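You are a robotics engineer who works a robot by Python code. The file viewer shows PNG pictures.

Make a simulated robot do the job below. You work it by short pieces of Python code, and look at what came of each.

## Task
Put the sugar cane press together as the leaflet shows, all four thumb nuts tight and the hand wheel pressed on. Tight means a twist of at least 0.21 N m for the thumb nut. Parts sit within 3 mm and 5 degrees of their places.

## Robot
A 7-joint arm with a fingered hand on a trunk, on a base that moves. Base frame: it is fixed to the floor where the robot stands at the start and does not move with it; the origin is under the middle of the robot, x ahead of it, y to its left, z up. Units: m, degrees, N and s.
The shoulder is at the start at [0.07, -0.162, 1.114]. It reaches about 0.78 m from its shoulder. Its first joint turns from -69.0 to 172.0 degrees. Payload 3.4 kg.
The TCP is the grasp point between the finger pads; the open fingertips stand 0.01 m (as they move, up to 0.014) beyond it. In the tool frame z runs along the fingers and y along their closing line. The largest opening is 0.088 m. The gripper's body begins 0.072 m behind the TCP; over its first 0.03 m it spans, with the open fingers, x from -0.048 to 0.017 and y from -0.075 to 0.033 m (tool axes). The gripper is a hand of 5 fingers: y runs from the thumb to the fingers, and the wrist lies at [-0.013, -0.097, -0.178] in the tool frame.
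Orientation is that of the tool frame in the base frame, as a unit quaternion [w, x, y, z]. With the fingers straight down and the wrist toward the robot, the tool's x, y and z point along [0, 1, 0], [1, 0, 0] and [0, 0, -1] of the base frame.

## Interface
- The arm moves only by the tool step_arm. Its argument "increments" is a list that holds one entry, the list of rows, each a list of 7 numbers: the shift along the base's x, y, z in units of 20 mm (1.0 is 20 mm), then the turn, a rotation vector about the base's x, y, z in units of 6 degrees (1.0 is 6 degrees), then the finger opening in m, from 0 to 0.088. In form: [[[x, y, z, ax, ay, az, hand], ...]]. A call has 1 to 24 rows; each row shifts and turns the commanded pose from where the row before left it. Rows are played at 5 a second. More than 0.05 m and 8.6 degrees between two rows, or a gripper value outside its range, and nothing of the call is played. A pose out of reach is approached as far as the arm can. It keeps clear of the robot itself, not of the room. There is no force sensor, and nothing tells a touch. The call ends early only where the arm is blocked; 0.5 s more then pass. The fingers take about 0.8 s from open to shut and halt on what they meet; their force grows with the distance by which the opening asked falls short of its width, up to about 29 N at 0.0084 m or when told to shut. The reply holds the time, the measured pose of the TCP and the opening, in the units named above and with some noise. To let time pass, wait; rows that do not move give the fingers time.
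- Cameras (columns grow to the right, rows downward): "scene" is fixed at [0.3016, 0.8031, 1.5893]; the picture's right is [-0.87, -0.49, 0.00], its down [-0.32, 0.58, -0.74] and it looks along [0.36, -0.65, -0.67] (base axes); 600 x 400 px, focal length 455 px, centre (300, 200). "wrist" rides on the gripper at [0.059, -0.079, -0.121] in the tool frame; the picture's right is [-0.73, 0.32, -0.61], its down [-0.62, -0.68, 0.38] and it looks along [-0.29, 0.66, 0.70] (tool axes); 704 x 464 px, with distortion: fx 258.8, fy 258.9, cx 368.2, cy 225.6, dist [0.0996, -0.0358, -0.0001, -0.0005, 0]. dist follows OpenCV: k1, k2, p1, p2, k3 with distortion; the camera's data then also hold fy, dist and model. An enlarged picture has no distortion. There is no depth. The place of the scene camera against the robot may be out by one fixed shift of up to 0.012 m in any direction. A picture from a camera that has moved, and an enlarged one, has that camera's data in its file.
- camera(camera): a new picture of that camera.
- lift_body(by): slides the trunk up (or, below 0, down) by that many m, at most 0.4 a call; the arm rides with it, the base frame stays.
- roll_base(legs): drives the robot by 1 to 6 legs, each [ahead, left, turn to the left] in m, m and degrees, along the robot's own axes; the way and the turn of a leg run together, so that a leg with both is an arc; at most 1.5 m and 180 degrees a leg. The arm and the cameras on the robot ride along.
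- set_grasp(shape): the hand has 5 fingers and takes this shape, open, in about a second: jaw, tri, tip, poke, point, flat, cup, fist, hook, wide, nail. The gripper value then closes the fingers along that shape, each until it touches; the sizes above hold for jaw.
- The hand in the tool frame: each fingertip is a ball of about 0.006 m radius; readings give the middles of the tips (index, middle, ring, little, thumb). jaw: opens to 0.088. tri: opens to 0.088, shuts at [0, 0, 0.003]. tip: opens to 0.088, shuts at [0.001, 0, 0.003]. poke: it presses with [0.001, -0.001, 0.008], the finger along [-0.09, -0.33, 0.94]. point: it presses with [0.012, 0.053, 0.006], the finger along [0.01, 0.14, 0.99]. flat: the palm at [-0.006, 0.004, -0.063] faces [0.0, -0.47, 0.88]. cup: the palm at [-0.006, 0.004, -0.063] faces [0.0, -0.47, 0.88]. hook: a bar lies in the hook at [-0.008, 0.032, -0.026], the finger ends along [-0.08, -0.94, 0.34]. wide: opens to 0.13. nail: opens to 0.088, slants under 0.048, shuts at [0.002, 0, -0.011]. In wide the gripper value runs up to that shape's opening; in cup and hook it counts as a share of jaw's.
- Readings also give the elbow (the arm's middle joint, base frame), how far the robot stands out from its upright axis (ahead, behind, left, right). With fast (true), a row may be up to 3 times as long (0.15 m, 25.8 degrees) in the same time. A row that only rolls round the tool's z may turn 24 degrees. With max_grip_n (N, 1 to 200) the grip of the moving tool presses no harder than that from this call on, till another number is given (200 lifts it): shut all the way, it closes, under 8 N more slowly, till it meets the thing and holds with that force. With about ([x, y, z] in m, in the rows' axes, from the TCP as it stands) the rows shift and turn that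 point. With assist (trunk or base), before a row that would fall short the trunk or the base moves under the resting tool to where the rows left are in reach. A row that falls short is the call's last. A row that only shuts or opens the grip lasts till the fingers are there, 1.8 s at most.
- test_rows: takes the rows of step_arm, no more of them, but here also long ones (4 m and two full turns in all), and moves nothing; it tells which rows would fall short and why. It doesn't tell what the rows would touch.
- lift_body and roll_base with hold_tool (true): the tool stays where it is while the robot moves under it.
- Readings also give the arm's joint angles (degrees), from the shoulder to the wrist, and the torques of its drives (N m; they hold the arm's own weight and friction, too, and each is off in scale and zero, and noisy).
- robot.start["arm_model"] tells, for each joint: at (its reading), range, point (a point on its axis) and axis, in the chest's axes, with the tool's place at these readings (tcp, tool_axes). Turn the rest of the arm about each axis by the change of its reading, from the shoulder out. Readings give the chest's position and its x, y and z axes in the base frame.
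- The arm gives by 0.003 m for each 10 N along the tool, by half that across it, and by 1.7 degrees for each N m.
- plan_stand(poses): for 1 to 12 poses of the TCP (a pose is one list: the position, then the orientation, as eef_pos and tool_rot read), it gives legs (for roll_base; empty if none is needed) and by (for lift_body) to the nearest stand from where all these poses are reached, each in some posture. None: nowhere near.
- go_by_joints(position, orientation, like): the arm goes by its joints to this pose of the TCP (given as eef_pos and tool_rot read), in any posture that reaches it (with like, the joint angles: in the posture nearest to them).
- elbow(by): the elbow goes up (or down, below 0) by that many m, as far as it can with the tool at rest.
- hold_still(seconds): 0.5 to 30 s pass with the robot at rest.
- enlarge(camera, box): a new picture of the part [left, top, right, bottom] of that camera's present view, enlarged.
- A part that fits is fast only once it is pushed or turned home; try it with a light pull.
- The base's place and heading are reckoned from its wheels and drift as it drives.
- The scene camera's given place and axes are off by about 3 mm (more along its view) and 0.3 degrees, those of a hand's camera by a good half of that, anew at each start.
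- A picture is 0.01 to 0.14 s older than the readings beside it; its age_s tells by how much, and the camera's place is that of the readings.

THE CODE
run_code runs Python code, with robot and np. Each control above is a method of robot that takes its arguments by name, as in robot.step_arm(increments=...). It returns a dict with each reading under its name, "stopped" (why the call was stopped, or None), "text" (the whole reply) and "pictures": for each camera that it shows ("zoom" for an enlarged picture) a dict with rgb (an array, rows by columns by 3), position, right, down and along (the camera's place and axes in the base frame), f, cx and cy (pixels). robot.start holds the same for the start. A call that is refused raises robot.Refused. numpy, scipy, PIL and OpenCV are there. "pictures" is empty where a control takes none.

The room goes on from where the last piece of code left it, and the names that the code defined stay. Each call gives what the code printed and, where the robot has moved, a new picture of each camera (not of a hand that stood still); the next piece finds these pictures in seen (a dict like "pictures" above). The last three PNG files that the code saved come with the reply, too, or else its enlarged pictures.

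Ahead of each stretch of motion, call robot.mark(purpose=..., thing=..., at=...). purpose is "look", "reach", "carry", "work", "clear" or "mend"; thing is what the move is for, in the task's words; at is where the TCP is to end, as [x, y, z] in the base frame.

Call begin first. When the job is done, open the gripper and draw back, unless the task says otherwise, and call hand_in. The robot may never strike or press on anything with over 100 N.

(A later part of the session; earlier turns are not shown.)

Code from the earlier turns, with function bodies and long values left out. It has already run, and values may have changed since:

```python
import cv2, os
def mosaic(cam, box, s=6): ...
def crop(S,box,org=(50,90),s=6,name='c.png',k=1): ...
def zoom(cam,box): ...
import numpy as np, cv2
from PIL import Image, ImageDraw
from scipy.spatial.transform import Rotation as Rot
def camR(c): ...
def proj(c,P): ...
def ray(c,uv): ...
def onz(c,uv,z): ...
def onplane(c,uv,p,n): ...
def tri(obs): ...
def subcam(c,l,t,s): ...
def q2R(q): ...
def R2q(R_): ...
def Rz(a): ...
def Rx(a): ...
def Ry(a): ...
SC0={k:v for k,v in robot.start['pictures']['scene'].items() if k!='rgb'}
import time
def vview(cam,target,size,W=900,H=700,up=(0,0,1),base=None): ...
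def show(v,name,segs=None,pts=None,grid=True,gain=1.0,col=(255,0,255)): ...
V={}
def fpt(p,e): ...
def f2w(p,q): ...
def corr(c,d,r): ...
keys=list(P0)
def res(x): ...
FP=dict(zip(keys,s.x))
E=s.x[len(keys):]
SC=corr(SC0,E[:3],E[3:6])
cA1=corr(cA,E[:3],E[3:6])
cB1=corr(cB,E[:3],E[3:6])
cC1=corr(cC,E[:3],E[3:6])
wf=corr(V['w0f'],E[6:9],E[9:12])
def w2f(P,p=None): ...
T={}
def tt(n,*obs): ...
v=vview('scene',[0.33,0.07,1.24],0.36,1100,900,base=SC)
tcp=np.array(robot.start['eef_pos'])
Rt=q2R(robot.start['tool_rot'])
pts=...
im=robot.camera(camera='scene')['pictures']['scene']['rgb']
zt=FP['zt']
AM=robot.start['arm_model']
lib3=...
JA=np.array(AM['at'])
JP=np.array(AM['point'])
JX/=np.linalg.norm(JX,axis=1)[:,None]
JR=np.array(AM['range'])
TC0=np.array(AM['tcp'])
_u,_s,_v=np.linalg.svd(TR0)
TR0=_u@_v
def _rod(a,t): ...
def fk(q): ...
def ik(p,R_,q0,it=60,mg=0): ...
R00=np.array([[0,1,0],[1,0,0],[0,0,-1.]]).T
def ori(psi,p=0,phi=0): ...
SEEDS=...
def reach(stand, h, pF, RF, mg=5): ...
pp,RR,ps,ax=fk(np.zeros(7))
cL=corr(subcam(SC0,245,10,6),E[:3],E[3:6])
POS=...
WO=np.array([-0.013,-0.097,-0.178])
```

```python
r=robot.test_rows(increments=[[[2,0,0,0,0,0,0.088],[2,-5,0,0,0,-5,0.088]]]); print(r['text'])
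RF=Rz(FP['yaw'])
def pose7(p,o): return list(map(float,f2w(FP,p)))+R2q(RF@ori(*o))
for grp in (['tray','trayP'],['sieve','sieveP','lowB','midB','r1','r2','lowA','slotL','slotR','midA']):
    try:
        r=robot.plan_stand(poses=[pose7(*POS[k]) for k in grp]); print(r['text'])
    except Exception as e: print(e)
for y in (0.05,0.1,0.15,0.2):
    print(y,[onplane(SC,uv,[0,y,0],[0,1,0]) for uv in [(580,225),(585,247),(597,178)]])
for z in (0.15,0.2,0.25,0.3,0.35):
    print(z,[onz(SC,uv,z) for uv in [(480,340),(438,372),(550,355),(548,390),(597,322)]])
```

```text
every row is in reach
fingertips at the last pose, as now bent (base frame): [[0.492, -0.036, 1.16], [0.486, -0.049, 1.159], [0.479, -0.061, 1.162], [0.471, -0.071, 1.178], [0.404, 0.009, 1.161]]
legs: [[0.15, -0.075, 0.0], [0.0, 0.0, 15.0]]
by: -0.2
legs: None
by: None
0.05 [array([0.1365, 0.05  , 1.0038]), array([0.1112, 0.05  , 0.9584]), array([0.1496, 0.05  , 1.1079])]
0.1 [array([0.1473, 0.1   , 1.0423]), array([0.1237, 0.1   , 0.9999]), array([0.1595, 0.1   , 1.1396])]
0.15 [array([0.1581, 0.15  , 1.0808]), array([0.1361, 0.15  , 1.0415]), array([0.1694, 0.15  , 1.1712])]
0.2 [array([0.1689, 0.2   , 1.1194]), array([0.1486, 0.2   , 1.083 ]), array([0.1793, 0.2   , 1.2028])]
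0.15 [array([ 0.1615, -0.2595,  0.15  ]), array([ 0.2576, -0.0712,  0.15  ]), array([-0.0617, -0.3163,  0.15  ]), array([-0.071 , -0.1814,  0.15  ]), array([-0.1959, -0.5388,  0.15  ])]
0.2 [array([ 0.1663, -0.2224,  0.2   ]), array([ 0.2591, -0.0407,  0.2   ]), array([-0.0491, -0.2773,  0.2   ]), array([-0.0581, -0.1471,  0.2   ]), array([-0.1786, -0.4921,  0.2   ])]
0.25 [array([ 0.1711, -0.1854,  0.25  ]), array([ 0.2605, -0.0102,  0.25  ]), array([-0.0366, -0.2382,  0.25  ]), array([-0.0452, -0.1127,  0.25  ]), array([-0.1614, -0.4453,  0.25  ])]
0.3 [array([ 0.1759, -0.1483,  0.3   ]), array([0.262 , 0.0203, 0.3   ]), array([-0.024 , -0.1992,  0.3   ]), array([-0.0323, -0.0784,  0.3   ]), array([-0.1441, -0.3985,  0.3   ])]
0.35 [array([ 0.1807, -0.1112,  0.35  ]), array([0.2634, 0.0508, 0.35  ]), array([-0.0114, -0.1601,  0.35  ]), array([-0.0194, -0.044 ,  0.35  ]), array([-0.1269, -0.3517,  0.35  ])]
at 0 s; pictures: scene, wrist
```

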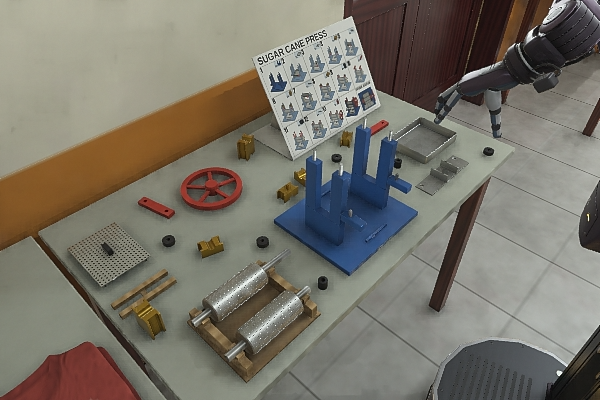

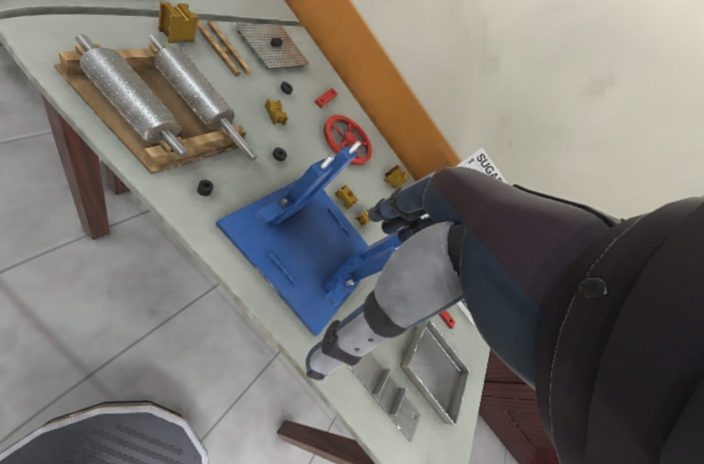

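```python
lib4=r'''
SH=np.array([0.0695,-0.161,0.0]); EL=np.array([0.0287,0,-0.3088]); FW=np.array([-0.0287,0,-0.261])
RT0=fk(np.zeros(7))[1]; WO=RT0.T@(np.array([0.0698,-0.1614,-0.5698])-fk(np.zeros(7))[0])
def aik(p,R_,sw=np.arange(0,360,6.)):
    """all solutions over swivel: q(n,7), elbow(n,3), wrist"""
    w=p+R_@WO; d=w-SH; D=np.linalg.norm(d)
    a=np.linalg.norm(EL); b=np.linalg.norm(FW)
    c=(D*D-a*a-b*b)/(2*a*b)
    if abs(c)>1: return None
    q4=np.degrees(np.arccos(c)+np.arctan2(.0287,.3088)+np.arctan2(.0287,.261))
    w0=EL+Ry(-q4)@FW
    u=d/D; R0_=Rot.align_vectors([u],[w0/np.linalg.norm(w0)])[0]
    Rs=Rot.from_rotvec(np.radians(sw)[:,None]*u)*R0_
    e=Rs.as_euler('YXZ',degrees=True); A=-e
    B=np.stack([A[:,0]+180,180-A[:,1],A[:,2]+180],1)
    Rw=(Rs*Rot.from_matrix(Ry(-q4))).inv()*Rot.from_matrix(R_@RT0.T)
    import warnings
    with warnings.catch_warnings():
        warnings.simplefilter('ignore'); f=-Rw.as_euler('ZYZ',degrees=True)
    g=np.stack([f[:,0]+180,-f[:,1],f[:,2]+180],1)
    el=SH+Rs.apply(EL); Q=[];ELs=[]
    for s_ in (A,B):
        for t_ in (f,g):
            Q.append(np.c_[s_,np.full(len(sw),q4),t_]); ELs.append(el)
    Q=(np.vstack(Q)+180)%360-180
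    return Q,np.vstack(ELs),w
def margin(Q): return np.minimum(Q-JR[:,0],JR[:,1]-Q).min(-1)
def box(c,h,R_=None): return (np.array(c,float),np.array(h,float),np.eye(3) if R_ is None else R_)
def sdist(P,bs):
    out=np.full(P.shape[:-1],9.)
    for c,h,R_ in bs:
        q=np.abs((P-c)@R_)-h
        out=np.minimum(out,np.linalg.norm(np.maximum(q,0),axis=-1)+np.minimum(q.max(-1),0))
    return out
ENV={'plate':box((0,0,.0065),(.118,.1333,.0065)),'leaf':box((.335,-.286,.132),(.004,.208,.151),Ry(29.4))}
for sy_ in(1,-1):
    ENV['wall%d'%sy_]=box((0,sy_*.0844,.04),(.051,.01,.04)); ENV['arm%d'%sy_]=box((-.0785,sy_*.0844,.107),(.028,.01,.008)); ENV['pin%d'%sy_]=box((-.069,sy_*.0844,.123),(.004,.004,.009))
    for sx_ in(1,-1):
        ENV['post%d%d'%(sx_,sy_)]=box((sx_*.036,sy_*.0844,.104),(.015,.01,.104)); ENV['stud%d%d'%(sx_,sy_)]=box((sx_*.036,sy_*.0844,.22),(.004,.004,.0155))
ENV['wallback']=box((.53,0,.5),(.02,1,.5))
CHEST=[box((0.03,0,0),(.13,.11,.13)),box((-0.03,0,-.4),(.07,.07,.4)),box((0.03,0,.25),(.1,.1,.12))]
def sols(stand,h,pF,RF_,mg=4,env=None):
    Rs=Rz(stand[2]); o=np.array([stand[0],stand[1],h])
    s=aik(Rs.T@(np.array(pF)-o),Rs.T@RF_)
    if s is None: return None
    Q,el,w=s; m=margin(Q); k=(m>mg)&(Q[:,3]>22)
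    if not k.any(): return None
    Q,el,m=Q[k],el[k],m[k]
    t=np.linspace(0,1,7)[:,None,None]
    fa=el*(1-t)+w*t; ua=SH*(1-t)+el*t
    sc=np.minimum(sdist(fa,CHEST).min(0),sdist(ua[4:],CHEST).min(0))-0.045
    cl=np.minimum(sdist(fa@Rs.T+o,(env or ENV).values()).min(0)-.042,sdist(ua@Rs.T+o,(env or ENV).values()).min(0)-.055)
    k=sc>0.0
    if not k.any(): return None
    return Q[k],el[k]@Rs.T+o,m[k],cl[k]
'''
open('lib4.py','w').write(lib4); exec(lib4)
print(WO)
Q,el,w=aik(TC0,TR0,np.arange(0,360,1.)); i=np.argmin(np.abs(Q-JA).sum(1)); print(Q[i],JA,el[i])
POS['trayB']=((0.043,-0.322,0.017),(-90,20,0)); POS['capL']=((0.369,0.305,0.007),(-77,0,20)); POS['midA']=((0.378,-0.006,0.048),(25,5,0))
POS['wheelP']=((0,-0.16,0.161),(90,90,0))
def feas(stand,names,hs=(0.25,0.32,0.4,0.48,0.56,0.64)):
    out={}
    for k in names:
        p,o=POS[k]; g=[]
        for h in hs:
            s=sols(stand,h,p,ori(*o))
            if s is not None and s[3].max()>0.005: g.append(h)
        out[k]=g
    return out
t0=time.time()
for st in [(-0.5555,-0.195,15.1),(-0.38,0.0,15),(-0.36,0.1,15),(-0.36,0.2,15),(-0.36,0.3,15),(-0.38,0.1,45),(-0.38,0.2,45)]:
    f=feas(st,POS); print(st,'NO:',[k for k in f if not f[k]])
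print(time.time()-t0)
```

```text
[-0.0126 -0.0969 -0.1779]
[145.5235  10.2798 -97.4691 108.4133 -73.7957  80.6419 -84.4284] [145.39  10.32 -97.35 108.43 -73.9   80.78 -84.36] [ 0.2474 -0.1881  0.2526]
(-0.5555, -0.195, 15.1) NO: ['tray', 'sieve', 'lowA', 'lowB', 'r1', 'r2', 'midA', 'midB', 'topB', 'topA', 'capL', 'nut3', 'nut4', 'nut2', 'wheel']
(-0.38, 0.0, 15) NO: ['tray', 'sieve', 'lowB', 'r1', 'r2', 'midB', 'capL', 'nut3', 'nut4', 'wheel']
(-0.36, 0.1, 15) NO: ['tray', 'sieve', 'sieveU', 'r1', 'rU', 'midB', 'capL', 'nut3', 'wheelP']
(-0.36, 0.2, 15) NO: ['tray', 'sieve', 'sieveU', 'capL', 'nut3', 'nut1', 'wheelP']
(-0.36, 0.3, 15) NO: ['tray', 'midA', 'topA', 'capL', 'capR', 'nut3', 'nut1', 'feed', 'wheelP']
(-0.38, 0.1, 45) NO: ['tray', 'sieve', 'sieveU', 'rU', 'capL', 'nut3', 'wheelP']
(-0.38, 0.2, 45) NO: ['tray', 'trayU', 'topA', 'capR', 'nut3', 'nut1', 'feed', 'wheelP']
1.2543127536773682
at 0 s; pictures: none, as the robot has not moved
```

```python
POS['sieve']=((0.308,0.465,0.025),(0,20,0)); POS['sieveP']=((0,0,0.04),(0,20,0)); POS['sieveU']=((0,0,0.26),(0,20,0))
names=['trayB','trayP','trayU','sieve','sieveP','sieveU','lowA','lowB','slotL','slotR','slotLU','slotRU','r1','r2','rP','rU','midA','midB']
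for hd in (0,20,40,60):
  for x in (-0.40,-0.36,-0.32):
    row=[]
    for y in (0.1,0.15,0.2,0.25,0.3,0.35):
        f=feas((x,y,hd),names); no=[k for k in f if not f[k]]
        if len(no)<=2: print(hd,x,y,no,sum(len(v) for v in f.values()))
print(feas((-0.5555,-0.195,15.1),['trayB','trayP','trayU'],hs=(0.2,0.25,0.31,0.36,0.4,0.45,0.5)))
```

```text
0 -0.4 0.35 ['lowA', 'midA'] 68
0 -0.36 0.3 ['lowA', 'midA'] 60
0 -0.36 0.35 ['lowA', 'midA'] 70
0 -0.32 0.2 ['sieve'] 56
0 -0.32 0.25 ['sieve'] 62
0 -0.32 0.3 ['midA'] 58
0 -0.32 0.35 ['lowA', 'midA'] 68
20 -0.4 0.1 ['sieve', 'midB'] 57
20 -0.4 0.15 ['sieve'] 63
20 -0.4 0.2 ['sieve', 'midA'] 64
20 -0.4 0.25 ['midA'] 64
20 -0.4 0.3 ['lowA', 'midA'] 66
20 -0.36 0.1 ['sieve', 'rU'] 57
20 -0.36 0.15 ['sieve', 'rU'] 60
20 -0.36 0.2 [] 64
20 -0.36 0.25 [] 66
20 -0.36 0.3 ['midA'] 63
20 -0.36 0.35 ['lowA', 'midA'] 70
20 -0.32 0.15 ['sieve', 'rU'] 54
20 -0.32 0.2 ['rU'] 58
20 -0.32 0.25 [] 64
20 -0.32 0.3 [] 65
20 -0.32 0.35 ['midA'] 70
40 -0.4 0.1 ['sieve', 'rU'] 63
40 -0.4 0.15 [] 66
40 -0.4 0.2 ['trayU'] 59
40 -0.4 0.25 ['trayU', 'midA'] 60
40 -0.4 0.3 ['lowA', 'midA'] 65
40 -0.36 0.1 ['rU'] 60
40 -0.36 0.15 ['trayU', 'rU'] 57
40 -0.36 0.2 ['trayU'] 59
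40 -0.36 0.25 ['trayU'] 61
40 -0.36 0.3 ['trayU', 'midA'] 61
40 -0.32 0.1 ['sieveU', 'rU'] 55
40 -0.32 0.25 ['trayU', 'sieveU'] 56
40 -0.32 0.3 ['trayU', 'sieveU'] 55
40 -0.32 0.35 ['trayB', 'trayU'] 58
60 -0.4 0.1 ['trayU', 'sieveU'] 57
60 -0.4 0.15 ['trayU', 'sieveU'] 56
60 -0.36 0.15 ['trayU', 'sieveU'] 50
60 -0.36 0.2 ['trayU', 'sieveU'] 52
60 -0.32 0.2 ['trayU', 'sieveU'] 44
{'trayB': [0.36, 0.4], 'trayP': [0.2, 0.25, 0.31, 0.36, 0.4, 0.45, 0.5], 'trayU': [0.2, 0.25, 0.31, 0.36, 0.4, 0.45, 0.5]}
at 0 s; pictures: none, as the robot has not moved
```

```python
lib5=r'''
from scipy.ndimage import gaussian_filter1d, map_coordinates
def B2F(P): return (np.asarray(P,float)-TB[0])@TB[1]
def F2B(P): return np.asarray(P,float)@TB[1].T+TB[0]
def camF(c,tb=None):
    t,R_=tb or TB; d=dict(c); d['position']=(np.array(c['position'])-t)@R_
    for k in('right','down','along'): d[k]=np.array(c[k])@R_
    return d
def boxedges(c,h,skip=()):
    c=np.array(c,float);h=np.array(h,float);o=[]
    for a in range(3):
        b,d=[(1,2),(0,2),(0,1)][a]
        for s in(-1,1):
            for t in(-1,1):
                p=np.zeros(3);p[b]=s*h[b];p[d]=t*h[d];q=p.copy();p[a]=-h[a];q[a]=h[a]
                if 'bottom' in skip and p[2]<0 and q[2]<0: continue
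                if 'top' in skip and p[2]>0 and q[2]>0: continue
                o.append([c+p,c+q])
    return o
def perp(ax):
    ax=np.array(ax,float); u=np.cross(ax,[0,1,0] if abs(ax[1])<.9 else [0,0,1]); u/=np.linalg.norm(u); return u,np.cross(ax,u)
def circ(c,r,ax=(0,0,1),n=20,a0=0,a1=360):
    u,v=perp(ax); t=np.radians(np.linspace(a0,a1,n+1)); k=1+(np.radians(a1-a0)/n)**2/12
    P=np.array(c)+k*r*(np.cos(t)[:,None]*u+np.sin(t)[:,None]*v); return [[P[i],P[i+1]] for i in range(n)]
def sil(p0,p1,r,cp):
    p0=np.array(p0,float);p1=np.array(p1,float);ax=(p1-p0)/np.linalg.norm(p1-p0)
    d=cp-p0; d=d-ax*(d@ax); D=np.linalg.norm(d); d/=D; n=np.cross(ax,d); c=min(r/D,.99); s=np.sqrt(1-c*c)
    return [[p0+r*(c*d+k*s*n),p1+r*(c*d+k*s*n)] for k in(-1,1)]
def cyl(p0,p1,r): return ('c',np.array(p0,float),np.array(p1,float),r)
def bx(c,h): return ('b',np.array(c,float),np.array(h,float),np.eye(3))
def xf(occ,t,R_):
    return [('b',R_@o[1]+t,o[2],R_@o[3]) if o[0]=='b' else (o[0],R_@o[1]+t,R_@o[2]+t,o[3]) for o in occ]
def hidden(P,cp,occ,sh=0.0005):
    D=cp-P; h=np.zeros(len(P),bool)
    for o in occ:
        if o[0]=='b':
            p=(P-o[1])@o[3]; d=D@o[3]; d=np.where(np.abs(d)<1e-9,1e-9,d); hh=np.maximum(o[2]-sh,o[2]*.4)
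            a=(-hh-p)/d;b=(hh-p)/d; t0=np.minimum(a,b).max(1);t1=np.maximum(a,b).min(1)
            h|=(t1>t0)&(t1>0)&(t0<1)
        else:
            ax=o[2]-o[1];L=np.linalg.norm(ax);ax=ax/L; r=o[3]-sh; e=-r if o[0]=='k' else sh
            p=P-o[1];pa=p@ax;da=D@ax;da=np.where(np.abs(da)<1e-9,1e-9,da);pp=p-pa[:,None]*ax;dp=D-da[:,None]*ax
            A=(dp*dp).sum(1)+1e-12;Bq=(pp*dp).sum(1);C=(pp*pp).sum(1)-r*r;di=Bq*Bq-A*C;s=np.sqrt(np.maximum(di,0))
            a=(e-pa)/da;b=(L-e-pa)/da
            t0=np.maximum((-Bq-s)/A,np.minimum(a,b));t1=np.minimum((-Bq+s)/A,np.maximum(a,b))
            h|=(di>0)&(t1>t0)&(t1>0)&(t0<1)
    return h
class Obj:
    """pose = base(t,R) moved by params name_x,y,z (base axes of F) and name_a,b,c (degrees about F axes)"""
    def __init__(s,name,model,t,R_,fit=True): s.n=name;s.m=model;s.t=np.array(t,float);s.R=np.array(R_,float);s.fit=fit
    def pose(s,p):
        g=lambda k:p.get(s.n+'_'+k,0.)
        return s.t+np.array([g('x'),g('y'),g('z')]),Rot.from_rotvec(np.radians([g('a'),g('b'),g('c')])).as_matrix()@s.R
    def geo(s,p,cp):
        t,R_=s.pose(p); sg,oc=s.m({**DIM,**p},R_.T@(cp-t))
        return (np.array(sg)@R_.T+t if len(sg) else np.zeros((0,2,3))),xf(oc,t,R_)
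def vcam(v,p):
    c={k:v[k] for k in('position','right','down','along','f','cx','cy')}
    for nm,A in v.get('cg',[]):
        g=lambda k:p.get(nm+'_'+k,0.)
        c=corr(c,A@np.array([g('x'),g('y'),g('z')]),A@np.radians([g('a'),g('b'),g('c')]))
    return c
def samples(v,objs,p,step=5):
    c=vcam(v,p);cp=c['position'];G=[o.geo(p,cp) for o in objs]
    occ=sum([g[1] for g in G],[])+v.get('occ',[])
    S=np.concatenate([g[0] for g,o in zip(G,objs) if o.fit])
    front=((S-cp)@c['along']).min(1)>0.02
    uv=proj(c,S);L=np.linalg.norm(uv[:,1]-uv[:,0],axis=1); n=np.where(front,np.clip((L/step).astype(int),1,70),0)
    idx=np.repeat(np.arange(len(S)),n); t=np.concatenate([(np.arange(k)+.5)/k for k in n if k>0])
    P=S[idx,0]*(1-t[:,None])+S[idx,1]*t[:,None]; u=proj(c,P);H,W=v['rgb'].shape[:2]
    ok=(u[:,0]>3)&(u[:,0]<W-3)&(u[:,1]>3)&(u[:,1]<H-3)&(L[idx]>1)
    ok[ok]&=~hidden(P[ok],cp,occ)
    tn=(uv[:,1]-uv[:,0])[idx];tn/=np.linalg.norm(tn,axis=1)[:,None]+1e-9
    return idx[ok],t[ok],u[ok],np.c_[-tn[ok,1],tn[ok,0]]
def spts(v,objs,p,idx,t):
    c=vcam(v,p);S=np.concatenate([o.geo(p,c['position'])[0] for o in objs if o.fit])
    return proj(c,S[idx,0]*(1-t[:,None])+S[idx,1]*t[:,None])
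def grads(v):
    if 'gx' not in v:
        im=np.sqrt(v['rgb'].astype(np.float32)+4)*20; im=cv2.GaussianBlur(im,(0,0),v.get('sig',1.2))
        v['gx']=cv2.Sobel(im,cv2.CV_32F,1,0)/8;v['gy']=cv2.Sobel(im,cv2.CV_32F,0,1)/8
    return v['gx'],v['gy']
def profile(v,u,n,W):
    gx,gy=grads(v);s=np.arange(-W,W+1)
    X=(u[:,0,None]-.5+n[:,0,None]*s).astype(np.float32);Y=(u[:,1,None]-.5+n[:,1,None]*s).astype(np.float32)
    a=cv2.remap(gx,X,Y,cv2.INTER_LINEAR);b=cv2.remap(gy,X,Y,cv2.INTER_LINEAR)
    gn=np.linalg.norm(a*n[:,0,None,None]+b*n[:,1,None,None],axis=2);gt=np.linalg.norm(-a*n[:,1,None,None]+b*n[:,0,None,None],axis=2)
    return np.maximum(gn-1.2*gt,0)
def efit(views,objs,prior,p0=None,glob=True,iters=4,W=40,verbose=True,mean=None):
    p=dict(p0 or {}); ks=list(prior); sg=np.array([prior[k] for k in ks])
    for k in ks: p.setdefault(k,DIM.get(k,0.))
    m=np.array([(mean or {}).get(k,p[k]) for k in ks]); rng=np.random.default_rng(0)
    for it in range(iters+(2 if glob else 0)):
        G=glob and it<2; w=W if G else 6; Js=[];PR=[];WT=[];ID=[]
        for vi,v in enumerate(views):
            ob=v.get('objs',objs); idx,t,u,n=samples(v,ob,p)
            if len(idx)==0: continue
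            J=np.zeros((len(idx),len(ks)))
            for j,k in enumerate(ks):
                if k.startswith('@') and not any(k.startswith(nm+'_') for nm,_ in v.get('cg',[])): continue
                q=dict(p);q[k]+=sg[j]*.02;J[:,j]=((spts(v,ob,q,idx,t)-u)*n).sum(1)/.02
            Js.append(J);PR.append(profile(v,u,n,w));WT.append(np.full(len(idx),v.get('w',1.)));ID.append(idx+10000*vi)
        J=np.vstack(Js);g=np.vstack(PR);wt=np.concatenate(WT);ID=np.concatenate(ID);x0=(np.array([p[k] for k in ks])-m)/sg;ar=np.arange(len(J))
        if G:
            s=g/(g+2.5); best=None
            for rep in range(3):
                mu=np.zeros(len(ks));C=np.eye(len(ks))*(1.0 if it==0 else .3)
                for k in range(28):
                    sm=gaussian_filter1d(s,max(1,5*(1-k/20))*(1 if rep else .5),axis=1)
                    X=rng.multivariate_normal(mu,C,300);d=np.clip(np.rint(X@J.T).astype(int)+w,0,2*w)
                    sc=(sm[ar,d]*wt).sum(1)/wt.sum()*100-.3*((X+x0)**2).sum(1);o=np.argsort(-sc)[:40]
                    C=.4*C+.6*((X[o]-mu).T@(X[o]-mu))/40+1e-9*np.eye(len(ks));mu=X[o].mean(0)
                d=np.clip(np.rint(mu@J.T).astype(int)+w,0,2*w);f=(s[ar,d]*wt).sum()/wt.sum()*100-.3*((mu+x0)**2).sum()
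                if best is None or f>best[0]: best=(f,mu)
            dx=best[1]
        else:
            s=np.arange(-w,w+1);pk=np.zeros_like(g);pk[:,1:-1]=np.where((g[:,1:-1]>=g[:,:-2])&(g[:,1:-1]>g[:,2:]),g[:,1:-1],0)
            i=np.clip((pk*np.exp(-s**2/(2*3.5**2))).argmax(1),1,2*w-1);a,b,c=g[ar,i-1],g[ar,i],g[ar,i+1]
            r=s[i]+np.clip(.5*(a-c)/np.minimum(a-2*b+c,-1e-6),-.5,.5);st=pk[ar,i];w0=wt*st**2/(st**2+2.**2)
            cnt=np.bincount(np.unique(ID,return_inverse=True)[1],w0)[np.unique(ID,return_inverse=True)[1]]
            w0=w0/(1+cnt/6)/2.0**2;dx=np.zeros(len(ks))
            for k in range(8):
                e=r-J@dx;ww=w0/(1+(e/2.)**2);Hs=(J*ww[:,None]).T@J+np.eye(len(ks));dx=np.linalg.solve(Hs,(J*ww[:,None]).T@r-x0)
        for j,k in enumerate(ks): p[k]+=dx[j]*sg[j]
    sd=np.sqrt(np.diag(np.linalg.inv(Hs)))*sg
    if verbose:
        f=lambda k:1 if k[-2:] in('_a','_b','_c') else 1000
        print('n',len(J),'inl %.2f'%np.mean((np.abs(e)<2.5)&(st>1.5)),' '.join('%s=%.2f(%.2f)'%(k,p[k]*f(k),sd[j]*f(k)) for j,k in enumerate(ks)))
    return p
def over(v,objs,p,name,pts=None,gain=1.0):
    im=np.clip(v['rgb'].astype(float)*gain,0,255).astype(np.uint8); idx,t,u,n=samples(v,v.get('objs',objs),p,6)
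    for x,y in u: cv2.circle(im,(int((x-.5)*8),int((y-.5)*8)),6,(255,0,255),-1,cv2.LINE_AA,3)
    d=vcam(v,p);d['rgb']=im; show(d,name,pts=pts)
def pri(n,t=0,r=0,only='xyzabc',**kw):
    d={}
    for k in only:
        s=kw.get(k,t if k in 'xyz' else r)
        if s>0: d[n+'_'+k]=s
    return d
def m_frame(p,cp):
    g=lambda *a:[p[k] for k in a]
    px,py,sx,sy,H,Hs,hw,t=g('px','py','sx','sy','H','Hs','hw','t');E_=[];O=[]
    E_+=boxedges((0,0,t/2),(p['a1'],p['b'],t/2));O+=[bx((0,0,t/2),(p['a1'],p['b'],t/2))]
    for s in(-1,1):
        y=s*py
        for k in(-1,1):
            E_+=boxedges((k*px,y,(H+hw)/2),(sx,sy,(H-hw)/2),['bottom']);O+=[bx((k*px,y,(H+hw)/2),(sx,sy,(H-hw)/2))]
            E_+=sil((k*px,y,H+.001),(k*px,y,Hs-.0015),p['rs'],cp)+circ((k*px,y,H),p['rs'],n=10);O+=[cyl((k*px,y,H),(k*px,y,Hs),p['rs'])]
            E_+=[[(-px+sx,y+k*sy,hw),(px-sx,y+k*sy,hw)]]
        E_+=boxedges((0,y,(hw+t)/2),(px+sx,sy,(hw-t)/2),['top']);O+=[bx((0,y,(hw+t)/2),(px+sx,sy,(hw-t)/2))]
        c=((-p['ax']-px-sx)/2,y,(p['ha']+p['hb'])/2);h=((p['ax']-px-sx)/2,sy,(p['ha']-p['hb'])/2);E_+=boxedges(c,h);O+=[bx(c,h)]
        E_+=sil((-p['pinx'],y,p['ha']+.001),(-p['pinx'],y,p['hp']-.004),p['rp'],cp);O+=[cyl((-p['pinx'],y,p['ha']),(-p['pinx'],y,p['hp']),p['rp'])]
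        O+=[bx((s*p['rx'],0,t+.003),(.003,.04,.003))]
    return E_,O
def m_tray(p,cp):
    a,b,h,r=p['ta'],p['tb'],p['th'],.009;E_=[];O=[]
    for s in(-1,1):
        for z,i in((h-.0005,.001),(.002,0)):
            E_+=[[(-a+r,s*(b-i),z),(a-r,s*(b-i),z)],[(s*(a-i),-b+r,z),(s*(a-i),b-r,z)]]
        O+=[bx((0,s*(b-.001),h/2),(a-.003,.001,h/2)),bx((s*(a-.001),0,h/2),(.001,b-.003,h/2))]
    O+=[bx((0,0,.002),(a-.001,b-.001,.002))]
    return E_,O
def handocc(t,R_,tips):
    O=[('k',np.array([x,-.04,-.108]),np.array([x2,.026,-.062]),.017) for x,x2 in((.003,.007),(-.013,-.013),(-.028,-.034))]
    O+=[('k',np.array([-.013,-.097,-.178]),np.array([-.013,-.062,-.132]),.04)]
    kn=[(.010,.03,-.055),(-.006,.033,-.058),(-.022,.03,-.058),(-.038,.025,-.06)]
    for k,tp in zip(kn,tips[:4]):
        k=np.array(k);tp=np.array(tp);L=np.linalg.norm(tp-k);md=(k+tp)/2+np.array([0,1,.3])*min(.014,.5*np.sqrt(max(.068**2-L*L,0)))
        O+=[('k',k,md,.011),('k',md,tp,.0095)]
    k=np.array([0,-.028,-.068]);tp=np.array(tips[4]);md=(k+tp)/2+np.array([0,-.004,0])
    O+=[('k',k,md,.016),('k',md,tp,.011)]
    return xf(O,t,R_)
'''
open('lib5.py','w').write(lib5); exec(lib5)
TB=(np.array([FP['X'],FP['Y'],FP['zt']]),Rz(FP['yaw']))
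DIM={k:float(FP[k]) for k in keys[4:]}; DIM.update(rs=.004,rp=.004,ta=.084,tb=.067,th=.030)
SCF=camF(SC)
def sview(tF,size,W=700,H=560):
    v=vview('scene',F2B0(tF),size,W,H,base=SC); v=camF(v,TB0); v['cg']=[('@s',np.eye(3))]; return v
TB0=(TB[0].copy(),TB[1].copy()); F2B0=lambda P:np.asarray(P,float)@TB0[1].T+TB0[0]
FR=Obj('fr',m_frame,(0,0,0),np.eye(3))
vs=sview((0,0,.1),.40,1100,1000)
vw=camF(V['w0f']); RT=TB[1].T@q2R(robot.start['tool_rot']); vw['cg']=[('@w',RT)]; vw['occ']=handocc(B2F(robot.start['eef_pos']),RT,robot.start['fingertips']); vw['sig']=1.5
t0=time.time()
pr={**pri('@s',.005,.25),**pri('@w',.002,.2),**pri('fr',.004,.3,'xyzc'),**{k:.001 for k in['px','py','sx','sy','H','Hs','hw','t','a1','b','ax','ha','hb','pinx','rs','rp']}}
p=efit([vs,vw],[FR],pr,p0={'@w_a':np.degrees(E[9:12]@TB[1]@RT)[0],'@w_b':np.degrees(E[9:12]@TB[1]@RT)[1],'@w_c':np.degrees(E[9:12]@TB[1]@RT)[2]},glob=False); print(time.time()-t0)
over(vs,[FR],p,'a.png'); KEEP={'s0':vs,'w0':vw}
```

```text
n 3805 inl 0.85 @s_x=2.29(2.30) @s_y=-0.98(2.47) @s_z=-1.37(2.09) @s_a=-0.05(0.06) @s_b=0.07(0.06) @s_c=-0.02(0.13) @w_x=0.12(1.70) @w_y=-0.27(1.71) @w_z=-0.13(1.69) @w_a=-0.10(0.07) @w_b=0.09(0.04) @w_c=-0.11(0.13) fr_x=-0.29(1.91) fr_y=0.44(1.83) fr_z=0.38(2.01) fr_c=0.02(0.13) px=35.92(0.12) py=84.20(0.24) sx=15.16(0.08) sy=9.66(0.05) H=207.94(0.54) Hs=235.35(1.00) hw=78.64(0.41) t=12.97(0.37) a1=118.33(0.36) b=133.27(0.38) ax=106.45(0.31) ha=115.37(0.41) hb=99.51(0.42) pinx=69.46(0.29) rs=3.75(0.07) rp=3.93(0.12)
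0.6500320434570312
at 0 s; pictures: a.png
```

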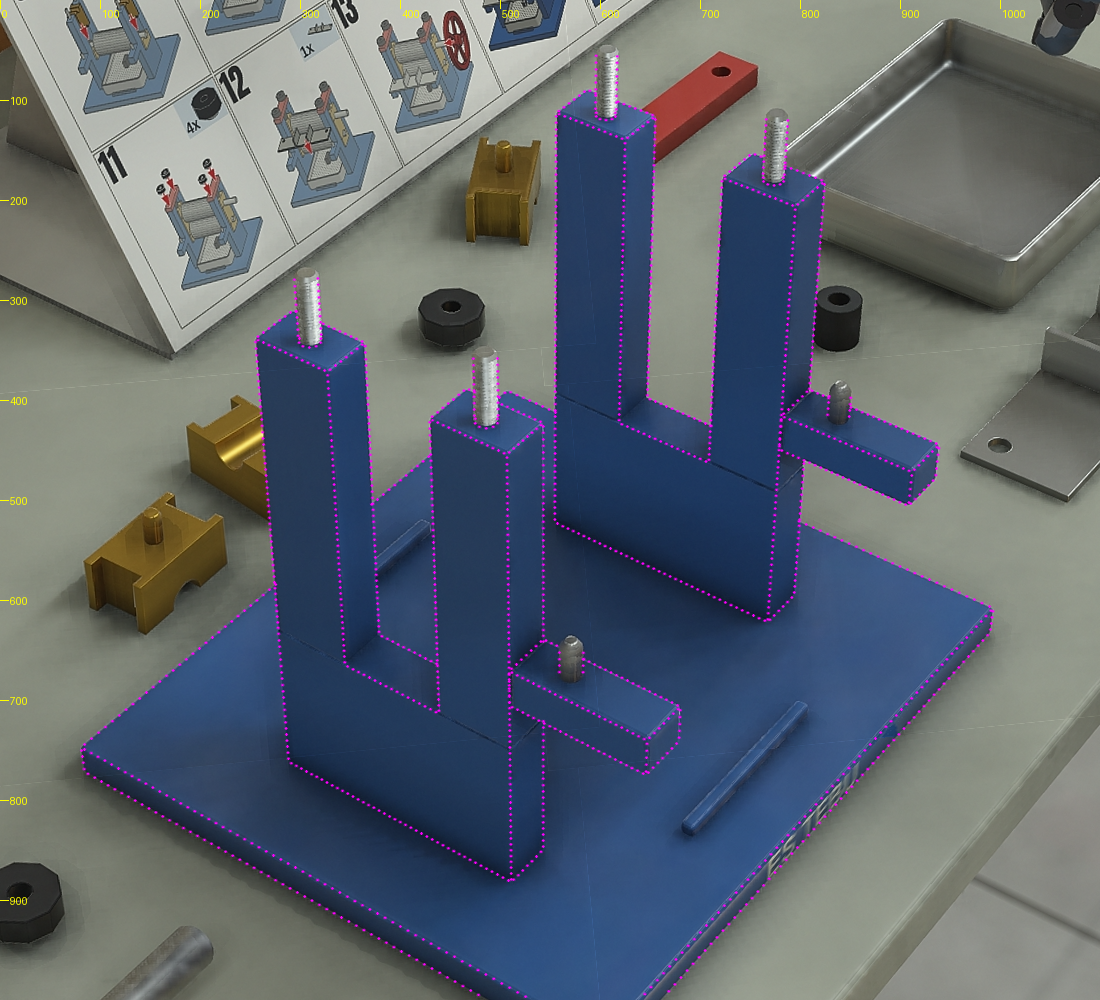

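```python
lib6=r'''
def mk_block(hk,top,bot,pin=False):
    def m(p,cp):
        bl,bw,cl,cw,h,r=p['bl'],p['bw'],p['cl'],p['cw'],p[hk],p['br'];E_=[]
        for sx in(-1,1):
            for sy in(-1,1):
                pl=[(r,bw),(bl,bw),(bl,cw),(cl,cw),(cl,0)]
                for z,sd in((0,bot),(h,top)):
                    for i in range(4):
                        a,b=pl[i],pl[i+1]
                        if i==0 and not sd: a=(0,bw)
                        E_.append([(sx*a[0],sy*a[1],z),(sx*b[0],sy*b[1],z)])
                    if sd: E_.append([(sx*r,0,z),(sx*r,sy*bw,z)])
                for a in pl[1:3]: E_.append([(sx*a[0],sy*a[1],0),(sx*a[0],sy*a[1],h)])
        for sy in(-1,1):
            for z,sd,k in((0,bot,1),(h,top,-1)):
                if sd:
                    t=np.linspace(0,np.pi,7);P=np.c_[r*np.cos(t),np.full(7,sy*bw),z+k*r*np.sin(t)];E_+=[[P[i],P[i+1]] for i in range(6)]
        O=[bx((0,0,h/2),(cl,bw,h/2))]+[bx((0,s*(bw+cw)/2,h/2),(bl,(bw-cw)/2,h/2)) for s in(-1,1)]
        if pin: E_+=sil((0,0,h+.001),(0,0,h+.011),p['rpin'],cp);O+=[cyl((0,0,h),(0,0,h+.014),p['rpin'])]
        return E_,O
    return m
m_low=mk_block('hl',1,0);m_mid=mk_block('hm',1,1);m_top=mk_block('ht',0,1,True)
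def m_cap(p,cp):
    h=p['ch'];E_=boxedges((0,0,h/2),(p['ca'],p['cb'],h/2))
    for s in(-1,1):E_+=circ((s*p['cx_'],0,h),p['cr'],n=12)
    return E_,[bx((0,0,h/2),(p['ca'],p['cb'],h/2))]
def m_sieve(p,cp):
    h=p['sh'];c=(0,0,h-.001);hh=(p['sa'],p['sb'],.001);k=(0,0,h+p['kh']/2);kk=(p['ka'],p['kb'],p['kh']/2)
    return boxedges(c,hh,['bottom'])+boxedges(k,kk),[bx(c,hh),bx(k,kk)]
def mk_roll(k):
    def m(p,cp):
        R_,L,r=p['rR'],p['rL'],p['rr'];ax=(0,1,0);a,b=p['rE'],-p[k]
        E_=sil((0,-L+.003,0),(0,L-.003,0),R_,cp)+sil((0,L,0),(0,a-.001,0),r,cp)+sil((0,-L,0),(0,b+.001,0),r,cp)
        for s in(-1,1):E_+=circ((0,s*(L-.002),0),R_,ax,24)+circ((0,s*L,0),r,ax,12)
        E_+=circ((0,a,0),r-.0008,ax,12)+circ((0,b,0),r-.0008,ax,12)
        return E_,[cyl((0,-L+.001,0),(0,L-.001,0),R_),cyl((0,a,0),(0,b,0),r)]
    return m
m_r1=mk_roll('rE');m_r2=mk_roll('rE2')
def m_spring(p,cp):
    r,h=p['gr'],p['gh']
    return sil((0,0,0),(0,0,h),r,cp)+circ((0,0,0),r,n=16)+circ((0,0,h),r,n=16)+circ((0,0,h),p['gi'],n=12),[cyl((0,0,0),(0,0,h),r)]
def m_nut(p,cp):
    r,h,z0=p['nr'],p['nh'],p['n0'];t=np.radians(np.arange(11)*36);P=np.c_[r*np.cos(t),r*np.sin(t)];E_=[]
    for i in range(10):
        E_+=[[(*P[i],z),(*P[i+1],z)] for z in(z0,h)]+[[(*P[i],z0),(*P[i],h)]]
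    return E_+circ((0,0,h),p['ni'],n=12),[cyl((0,0,z0),(0,0,h),r*.97)]
def m_feed(p,cp):
    t=p['ft'];c=(0,0,t/2);h=(p['fa'],p['fb'],t/2);E_=boxedges(c,h);O=[bx(c,h)]
    for s in(-1,1):
        c=(0,s*p['fy_'],(p['fh']+t)/2);h=(p['fa'],.0015,(p['fh']-t)/2);E_+=boxedges(c,h);O+=[bx(c,h)]
        E_+=circ((p['fhx'],s*p['fhy'],t),p['fr'],n=12)
    return E_,O
def m_wheel(p,cp):
    Ro,Ri,z0,z1,hr,hh=[p[k] for k in('wo','wi','wz0','wz1','wr','wh')]
    E_=sum([circ((0,0,z),r,n=40) for z in(z0,z1) for r in(Ro,Ri)],[])+circ((0,0,hh),hr,n=16)+circ((0,0,0),hr,n=16)+sil((0,0,0),(0,0,hh),hr,cp)
    O=[cyl((0,0,0),(0,0,hh),hr)];zm=(z0+z1)/2
    for i in range(30): O+=[('b',Rz(i*12)@np.array([(Ro+Ri)/2,0,zm]),np.array([(Ro-Ri)/2-.0003,.0085,(z1-z0)/2]),Rz(i*12))]
    for i in range(5):
        A=Rz(i*72);s=p['ws'];O+=[('b',A@np.array([(hr+Ri)/2,0,zm]),np.array([(Ri-hr)/2,s,p['wt']]),A)]
        E_+=[[A@np.array([hr+.002,a*s,zm+b*p['wt']]),A@np.array([Ri-.002,a*s,zm+b*p['wt']])] for a in(-1,1) for b in(-1,1)]
    return E_,O
'''
open('lib6.py','w').write(lib6); exec(lib6)
DIM.update({k:p[k] for k in DIM if k in p})
DIM.update(bl=.026,bw=.014,cl=.020,cw=.011,br=.0085,hl=.024,hm=.057,ht=.024,rpin=.004,ch=.011,ca=.052,cb=.0115,cx_=.036,cr=.0048,sh=.0153,sa=.0775,sb=.059,ka=.016,kb=.006,kh=.018,
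 rR=.028,rL=.064,rr=.008,rE=.1045,rE2=.148,gr=.010,gh=.02,gi=.0048,nr=.015,nh=.0153,n0=.003,ni=.004,ft=.003,fa=.025,fb=.095,fy_=.0257,fh=.026,fhx=.015,fhy=.0842,fr=.005,wo=.082,wi=.067,wz0=.004,wz1=.016,wr=.017,wh=.024,ws=.004,wt=.004)
CAL={k:p[k] for k in p if k[0]=='@'}
frp={k:p[k] for k in p if k.startswith('fr_')}
for uv in [(753,415),(1123,400),(960,284),(920,519),(790,402),(1090,400)]: print(w2f(onz(cB1,uv,zt+.016)))
for uv in [(790,402),(925,312),(1075,355),(1040,462),(868,488)]:
    d=w2f(onz(cB1,uv,zt+.014))-w2f(T['wheel_hub']); print(np.degrees(np.arctan2(d[1],d[0])))
print(w2f(onz(cA1,(971,516),zt+.003)),w2f(onz(cA1,(933,520),zt+.003)),w2f(onz(cA1,(1031,568),zt+.003)))
for uv in [(837,401),(921,396),(848,307)]: print(w2f(onz(wf,uv,zt+.024)))
```

```text
[0.3728 0.2263 0.016 ]
[0.2647 0.1085 0.016 ]
[0.3817 0.1062 0.016 ]
[0.2671 0.2172 0.016 ]
[0.3684 0.21   0.016 ]
[0.2751 0.1185 0.016 ]
42.44718388330115
-31.509979242179288
-104.15319809151322
-174.89607367952138
110.93111743024828
[-0.0662 -0.2343  0.003 ] [-0.0556 -0.2202  0.003 ] [-0.1043 -0.2221  0.003 ]
[ 0.1531 -0.0182  0.024 ]
[ 0.1561 -0.047   0.024 ]
[ 0.2008 -0.0232  0.024 ]
at 0 s; pictures: none, as the robot has not moved
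```

```python
PARTS={ # model, pos, yaw
'tray':(m_tray,(0.043,-0.405,0),90),'sieve':(m_sieve,(0.308,0.465,0),-0.3),'lowA':(m_low,(0.178,-0.035,0),-6.5),'lowB':(m_low,(0.159,0.295,0),71.2),
'midA':(m_mid,(0.379,-0.006,0),-65),'midB':(m_mid,(0.081,0.501,0),2.3),'topB':(m_top,(0.1665,0.038,0),90.5),'topA':(m_top,(0.212,-0.257,0),-58),
'r1':(m_r1,(-0.098,0.3485,.042),0.3),'r2':(m_r2,(0.0012,0.3485,.042),0.3),'spr1':(m_spring,(-0.0934,0.1933,0),0),'spr2':(m_spring,(0.0344,-0.2651,0),0),
'capL':(m_cap,(0.3687,0.3047,0),13.2),'capR':(m_cap,(0.1895,-0.3687,0),86),'nut1':(m_nut,(-0.1238,-0.4933,0),0),'nut2':(m_nut,(0.1734,-0.1644,0),0),'nut3':(m_nut,(0.0851,0.2014,0),0),'nut4':(m_nut,(0.2447,0.3503,0),0),
'feed':(m_feed,(-0.0805,-0.319,0),0),'wheel':(m_wheel,(0.3215,0.1639,0),41)}
OB={k:Obj(k,m,t,Rz(y)) for k,(m,t,y) in PARTS.items()}
FRo=Obj('fr',m_frame,(0,0,0),np.eye(3),fit=False)
LEAF=Obj('leaf',lambda p,cp:([],[bx((0,0,0),(.004,.208,.151))]),(.335,-.286,.132),Ry(29.4),fit=False)
def occl(names): return [Obj(k,OB[k].m,OB[k].t,OB[k].R,fit=False) for k in names]
def wview(tF,size,W=700,H=560,up=(0,0,1)):
    r=robot.camera(camera='wrist'); v=camF(vview('wrist',F2B(tF),size,W,H,up=up,base=r['pictures']['wrist']))
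    st=ST; RT=TB[1].T@q2R(st['tool_rot']); v['cg']=[('@w',RT)]; v['tcp']=B2F(st['eef_pos']); v['RT']=RT
    v['occ']=handocc(v['tcp'],RT,st['fingertips']); v['TB']=TB; return v
ST=robot.start
SV0={};WV0={}
size={'tray':.26,'sieve':.24,'r1':.26,'r2':.3,'feed':.24,'wheel':.22,'capL':.14,'capR':.14}
for k,o in OB.items():
    c=o.t+[0,0,.015 if k[0]!='r' else 0]; s=size.get(k,.11); W=int(s*2900)
    SV0[k]=sview(c,s,W,int(W*.8))
    if k not in('topA','spr2','nut2','nut1'): WV0[k]=wview(c,s,W,int(W*.8))
PF=dict(CAL)
for k,o in OB.items():
    others=[FRo,LEAF]+occl([j for j in OB if j!=k and np.linalg.norm(OB[j].t-o.t)<.2])
    vs_=[SV0[k]]+([WV0[k]] if k in WV0 else [])
    for v in vs_: v['objs']=[o]+others
    print(k,end=' ')
    q=efit(vs_,None,pri(k,.002,12 if 'nut' in k else (0 if 'spr' in k else 2),'xyc'),p0=CAL,W=25); PF.update(q)
```

```text
tray n 456 inl 0.72 tray_x=1.50(0.20) tray_y=-1.07(0.31) tray_c=-0.30(0.26)
sieve n 681 inl 0.72 sieve_x=-1.52(0.21) sieve_y=-0.91(0.12) sieve_c=0.40(0.20)
lowA n 200 inl 0.90 lowA_x=-1.82(0.17) lowA_y=0.33(0.12) lowA_c=-0.10(0.32)
lowB n 387 inl 0.89 lowB_x=-1.33(0.11) lowB_y=-0.63(0.09) lowB_c=0.45(0.27)
midA n 448 inl 0.92 midA_x=-1.58(0.14) midA_y=0.35(0.10) midA_c=-1.06(0.31)
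midB n 509 inl 0.95 midB_x=-0.98(0.10) midB_y=-0.76(0.09) midB_c=-0.01(0.24)
topB n 374 inl 0.91 topB_x=-0.70(0.11) topB_y=0.47(0.09) topB_c=1.59(0.29)
topA n 166 inl 0.96 topA_x=-1.01(0.17) topA_y=0.96(0.23) topA_c=-2.78(0.31)
r1 n 592 inl 0.65 r1_x=-0.00(0.10) r1_y=-0.85(0.10) r1_c=-0.31(0.08)
r2 n 694 inl 0.51 r2_x=-0.48(0.12) r2_y=-0.92(0.10) r2_c=0.11(0.08)
spr1 n 132 inl 0.97 spr1_x=-0.21(0.13) spr1_y=-0.31(0.13)
spr2 n 64 inl 0.86 spr2_x=-1.06(0.19) spr2_y=0.14(0.24)
capL n 391 inl 0.89 capL_x=-0.75(0.16) capL_y=-0.48(0.12) capL_c=0.02(0.17)
capR n 130 inl 0.98 capR_x=-1.68(0.25) capR_y=-0.59(0.36) capR_c=3.23(0.46)
nut1 n 106 inl 0.69 nut1_x=0.41(0.17) nut1_y=-1.43(0.26) nut1_c=-8.20(2.16)
nut2 n 104 inl 0.73 nut2_x=-0.62(0.20) nut2_y=-0.69(0.22) nut2_c=6.00(1.68)
nut3 n 210 inl 0.74 nut3_x=-0.27(0.13) nut3_y=-0.34(0.12) nut3_c=-1.65(1.40)
nut4 n 217 inl 0.66 nut4_x=-0.77(0.15) nut4_y=-0.81(0.13) nut4_c=-11.49(1.45)
feed n 744 inl 0.81 feed_x=0.73(0.11) feed_y=0.88(0.14) feed_c=-0.13(0.12)
wheel n 1814 inl 0.45 wheel_x=1.25(0.08) wheel_y=0.26(0.07) wheel_c=-0.43(0.14)
at 0 s; pictures: 176_zoom.png, 178_zoom.png, 179_zoom.png
```

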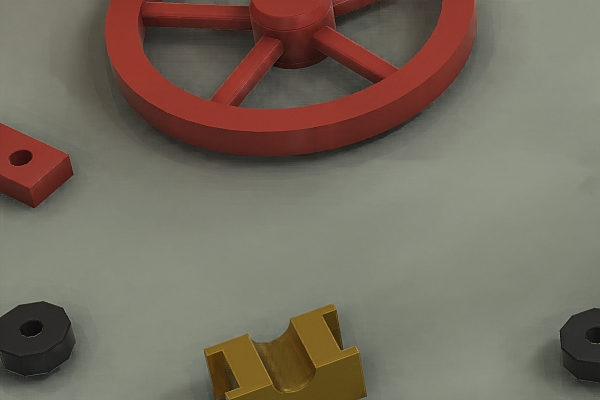

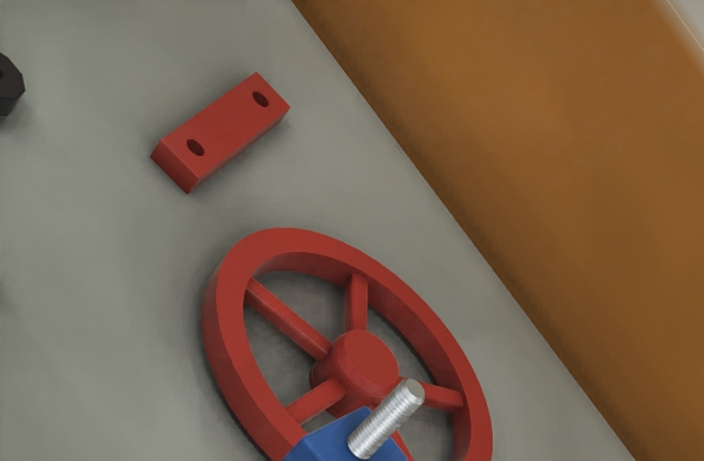

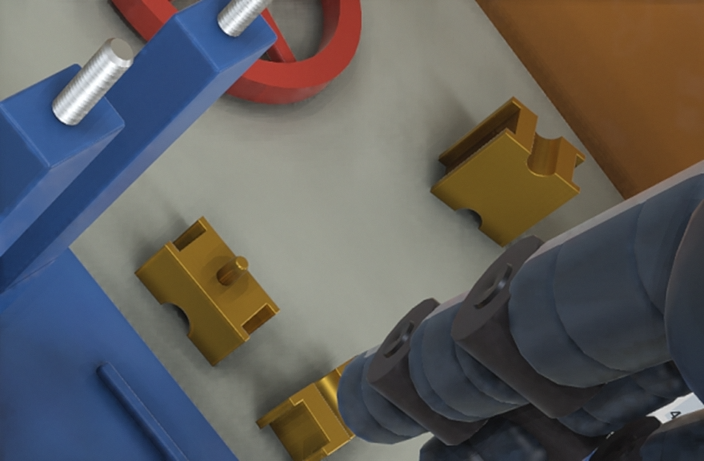

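```python
src=open('lib5.py').read().replace("                q=dict(p);q[k]+=","                if k not in DIM and k[0]!='@' and not any(k.startswith(o.n+'_') for o in ob if o.fit): continue\n                q=dict(p);q[k]+=")
open('lib5.py','w').write(src); exec(src)
vs['objs']=[FR];vw['objs']=[FR]
allv=[vs,vw]+list(SV0.values())+list(WV0.values())
pr={**pri('@s',.005,.25),**pri('@w',.002,.2),**pri('fr',0,.3,'c')}
for k in OB: pr.update(pri(k,.003,12 if 'nut' in k else (0 if 'spr' in k else 2),'xyc'))
pr.update({'r1_z':.002,'r2_z':.002})
for k in DIM:
    if k not in('rx','ry','rz','a2','hp'): pr[k]=.001
pr.update(wo=.003,wi=.003,wz0=.003,wz1=.003,wh=.003,rL=.003,ta=.002,tb=.002)
t0=time.time()
q=efit([SV0['wheel'],WV0['wheel']],None,{k:pr[k] for k in['wheel_x','wheel_y','wheel_c','wo','wi','wz0','wz1','wh','wr']},p0=PF,W=20); PF.update(q)
q=efit([SV0['r1'],WV0['r1'],SV0['r2'],WV0['r2']],None,{k:pr[k] for k in['r1_x','r1_y','r1_z','r2_x','r2_y','r2_z','rL','rR','rE','rE2','rr']},p0=PF,W=20); PF.update(q)
PJ=efit(allv,None,pr,p0=PF,glob=False,iters=4,verbose=False); print(time.time()-t0)
print({k:round(PJ[k]*1000,1) for k in DIM if k in PJ}); print({k:round(PJ[k],4) for k in PJ if k[0]=='@' or k=='fr_c'})
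def tile(names,out,cols=2,h=None):
    ims=[Image.open(n) for n in names]
    if h: ims=[i.resize((int(i.width*h/i.height),h),Image.LANCZOS) for i in ims]
    w=max(i.width for i in ims);hh=max(i.height for i in ims);rows=(len(ims)+cols-1)//cols
    o=Image.new('RGB',(w*cols,hh*rows))
    for k,i in enumerate(ims): o.paste(i,((k%cols)*w,(k//cols)*hh))
    for n in names: os.remove(n)
    o.save(out)
ns=[]
for i,v in enumerate([SV0['tray'],WV0['tray'],SV0['wheel'],SV0['r1']]): over(v,None,PJ,'t%d.png'%i); ns.append('t%d.png'%i)
tile(ns,'a.png')
```

```text
n 1758 inl 0.86 wheel_x=-2.00(0.11) wheel_y=0.63(0.05) wheel_c=-0.63(0.13) wo=79.23(0.05) wi=65.40(0.06) wz0=6.62(0.12) wz1=20.50(0.09) wh=23.24(0.24) wr=17.59(0.13)
n 1262 inl 0.84 r1_x=0.52(0.12) r1_y=-0.81(0.09) r1_z=-1.24(0.20) r2_x=0.66(0.15) r2_y=-0.71(0.10) r2_z=-1.25(0.20) rL=66.35(0.07) rR=26.93(0.10) rE=104.07(0.16) rE2=147.73(0.24) rr=7.75(0.09)
7.272986650466919
{'a1': np.float64(118.3), 'b': np.float64(133.3), 't': np.float64(13.0), 'px': np.float64(35.9), 'py': np.float64(84.2), 'sx': np.float64(15.2), 'sy': np.float64(9.7), 'H': np.float64(208.2), 'Hs': np.float64(235.4), 'hw': np.float64(78.5), 'ha': np.float64(115.8), 'hb': np.float64(99.9), 'ax': np.float64(106.5), 'pinx': np.float64(69.5), 'rs': np.float64(3.8), 'rp': np.float64(3.9), 'ta': np.float64(83.6), 'tb': np.float64(66.1), 'th': np.float64(31.0), 'bl': np.float64(25.7), 'bw': np.float64(14.5), 'cl': np.float64(19.9), 'cw': np.float64(10.4), 'br': np.float64(8.3), 'hl': np.float64(24.3), 'hm': np.float64(57.0), 'ht': np.float64(24.3), 'rpin': np.float64(3.8), 'ch': np.float64(11.3), 'ca': np.float64(51.5), 'cb': np.float64(11.8), 'cx_': np.float64(35.8), 'cr': np.float64(4.8), 'sh': np.float64(15.0), 'sa': np.float64(78.3), 'sb': np.float64(59.5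), 'ka': np.float64(14.4), 'kb': np.float64(5.6), 'kh': np.float64(17.2), 'rR': np.float64(27.1), 'rL': np.float64(66.4), 'rr': np.float64(7.8), 'rE': np.float64(104.1), 'rE2': np.float64(147.8), 'gr': np.float64(10.3), 'gh': np.float64(21.3), 'gi': np.float64(4.9), 'nr': np.float64(14.7), 'nh': np.float64(15.7), 'n0': np.float64(5.0), 'ni': np.float64(4.1), 'ft': np.float64(3.3), 'fa': np.float64(25.2), 'fb': np.float64(97.1), 'fy_': np.float64(25.9), 'fh': np.float64(24.9), 'fhx': np.float64(13.7), 'fhy': np.float64(84.2), 'fr': np.float64(5.0), 'wo': np.float64(79.2), 'wi': np.float64(65.4), 'wz0': np.float64(5.8), 'wz1': np.float64(19.6), 'wr': np.float64(17.9), 'wh': np.float64(22.7), 'ws': np.float64(4.7), 'wt': np.float64(2.9)}
{'@w_a': np.float64(0.0009), '@w_b': np.float64(0.0906), '@w_c': np.float64(-0.1036), '@s_x': np.float64(0.003), '@s_y': np.float64(-0.002), '@s_z': np.float64(-0.0003), '@s_a': np.float64(-0.0099), '@s_b': np.float64(0.1392), '@s_c': np.float64(0.0051), '@w_x': np.float64(-0.0004), '@w_y': np.float64(0.0006), '@w_z': np.float64(-0.0005), 'fr_c': np.float64(0.0222)}
at 0 s; pictures: a.png
```

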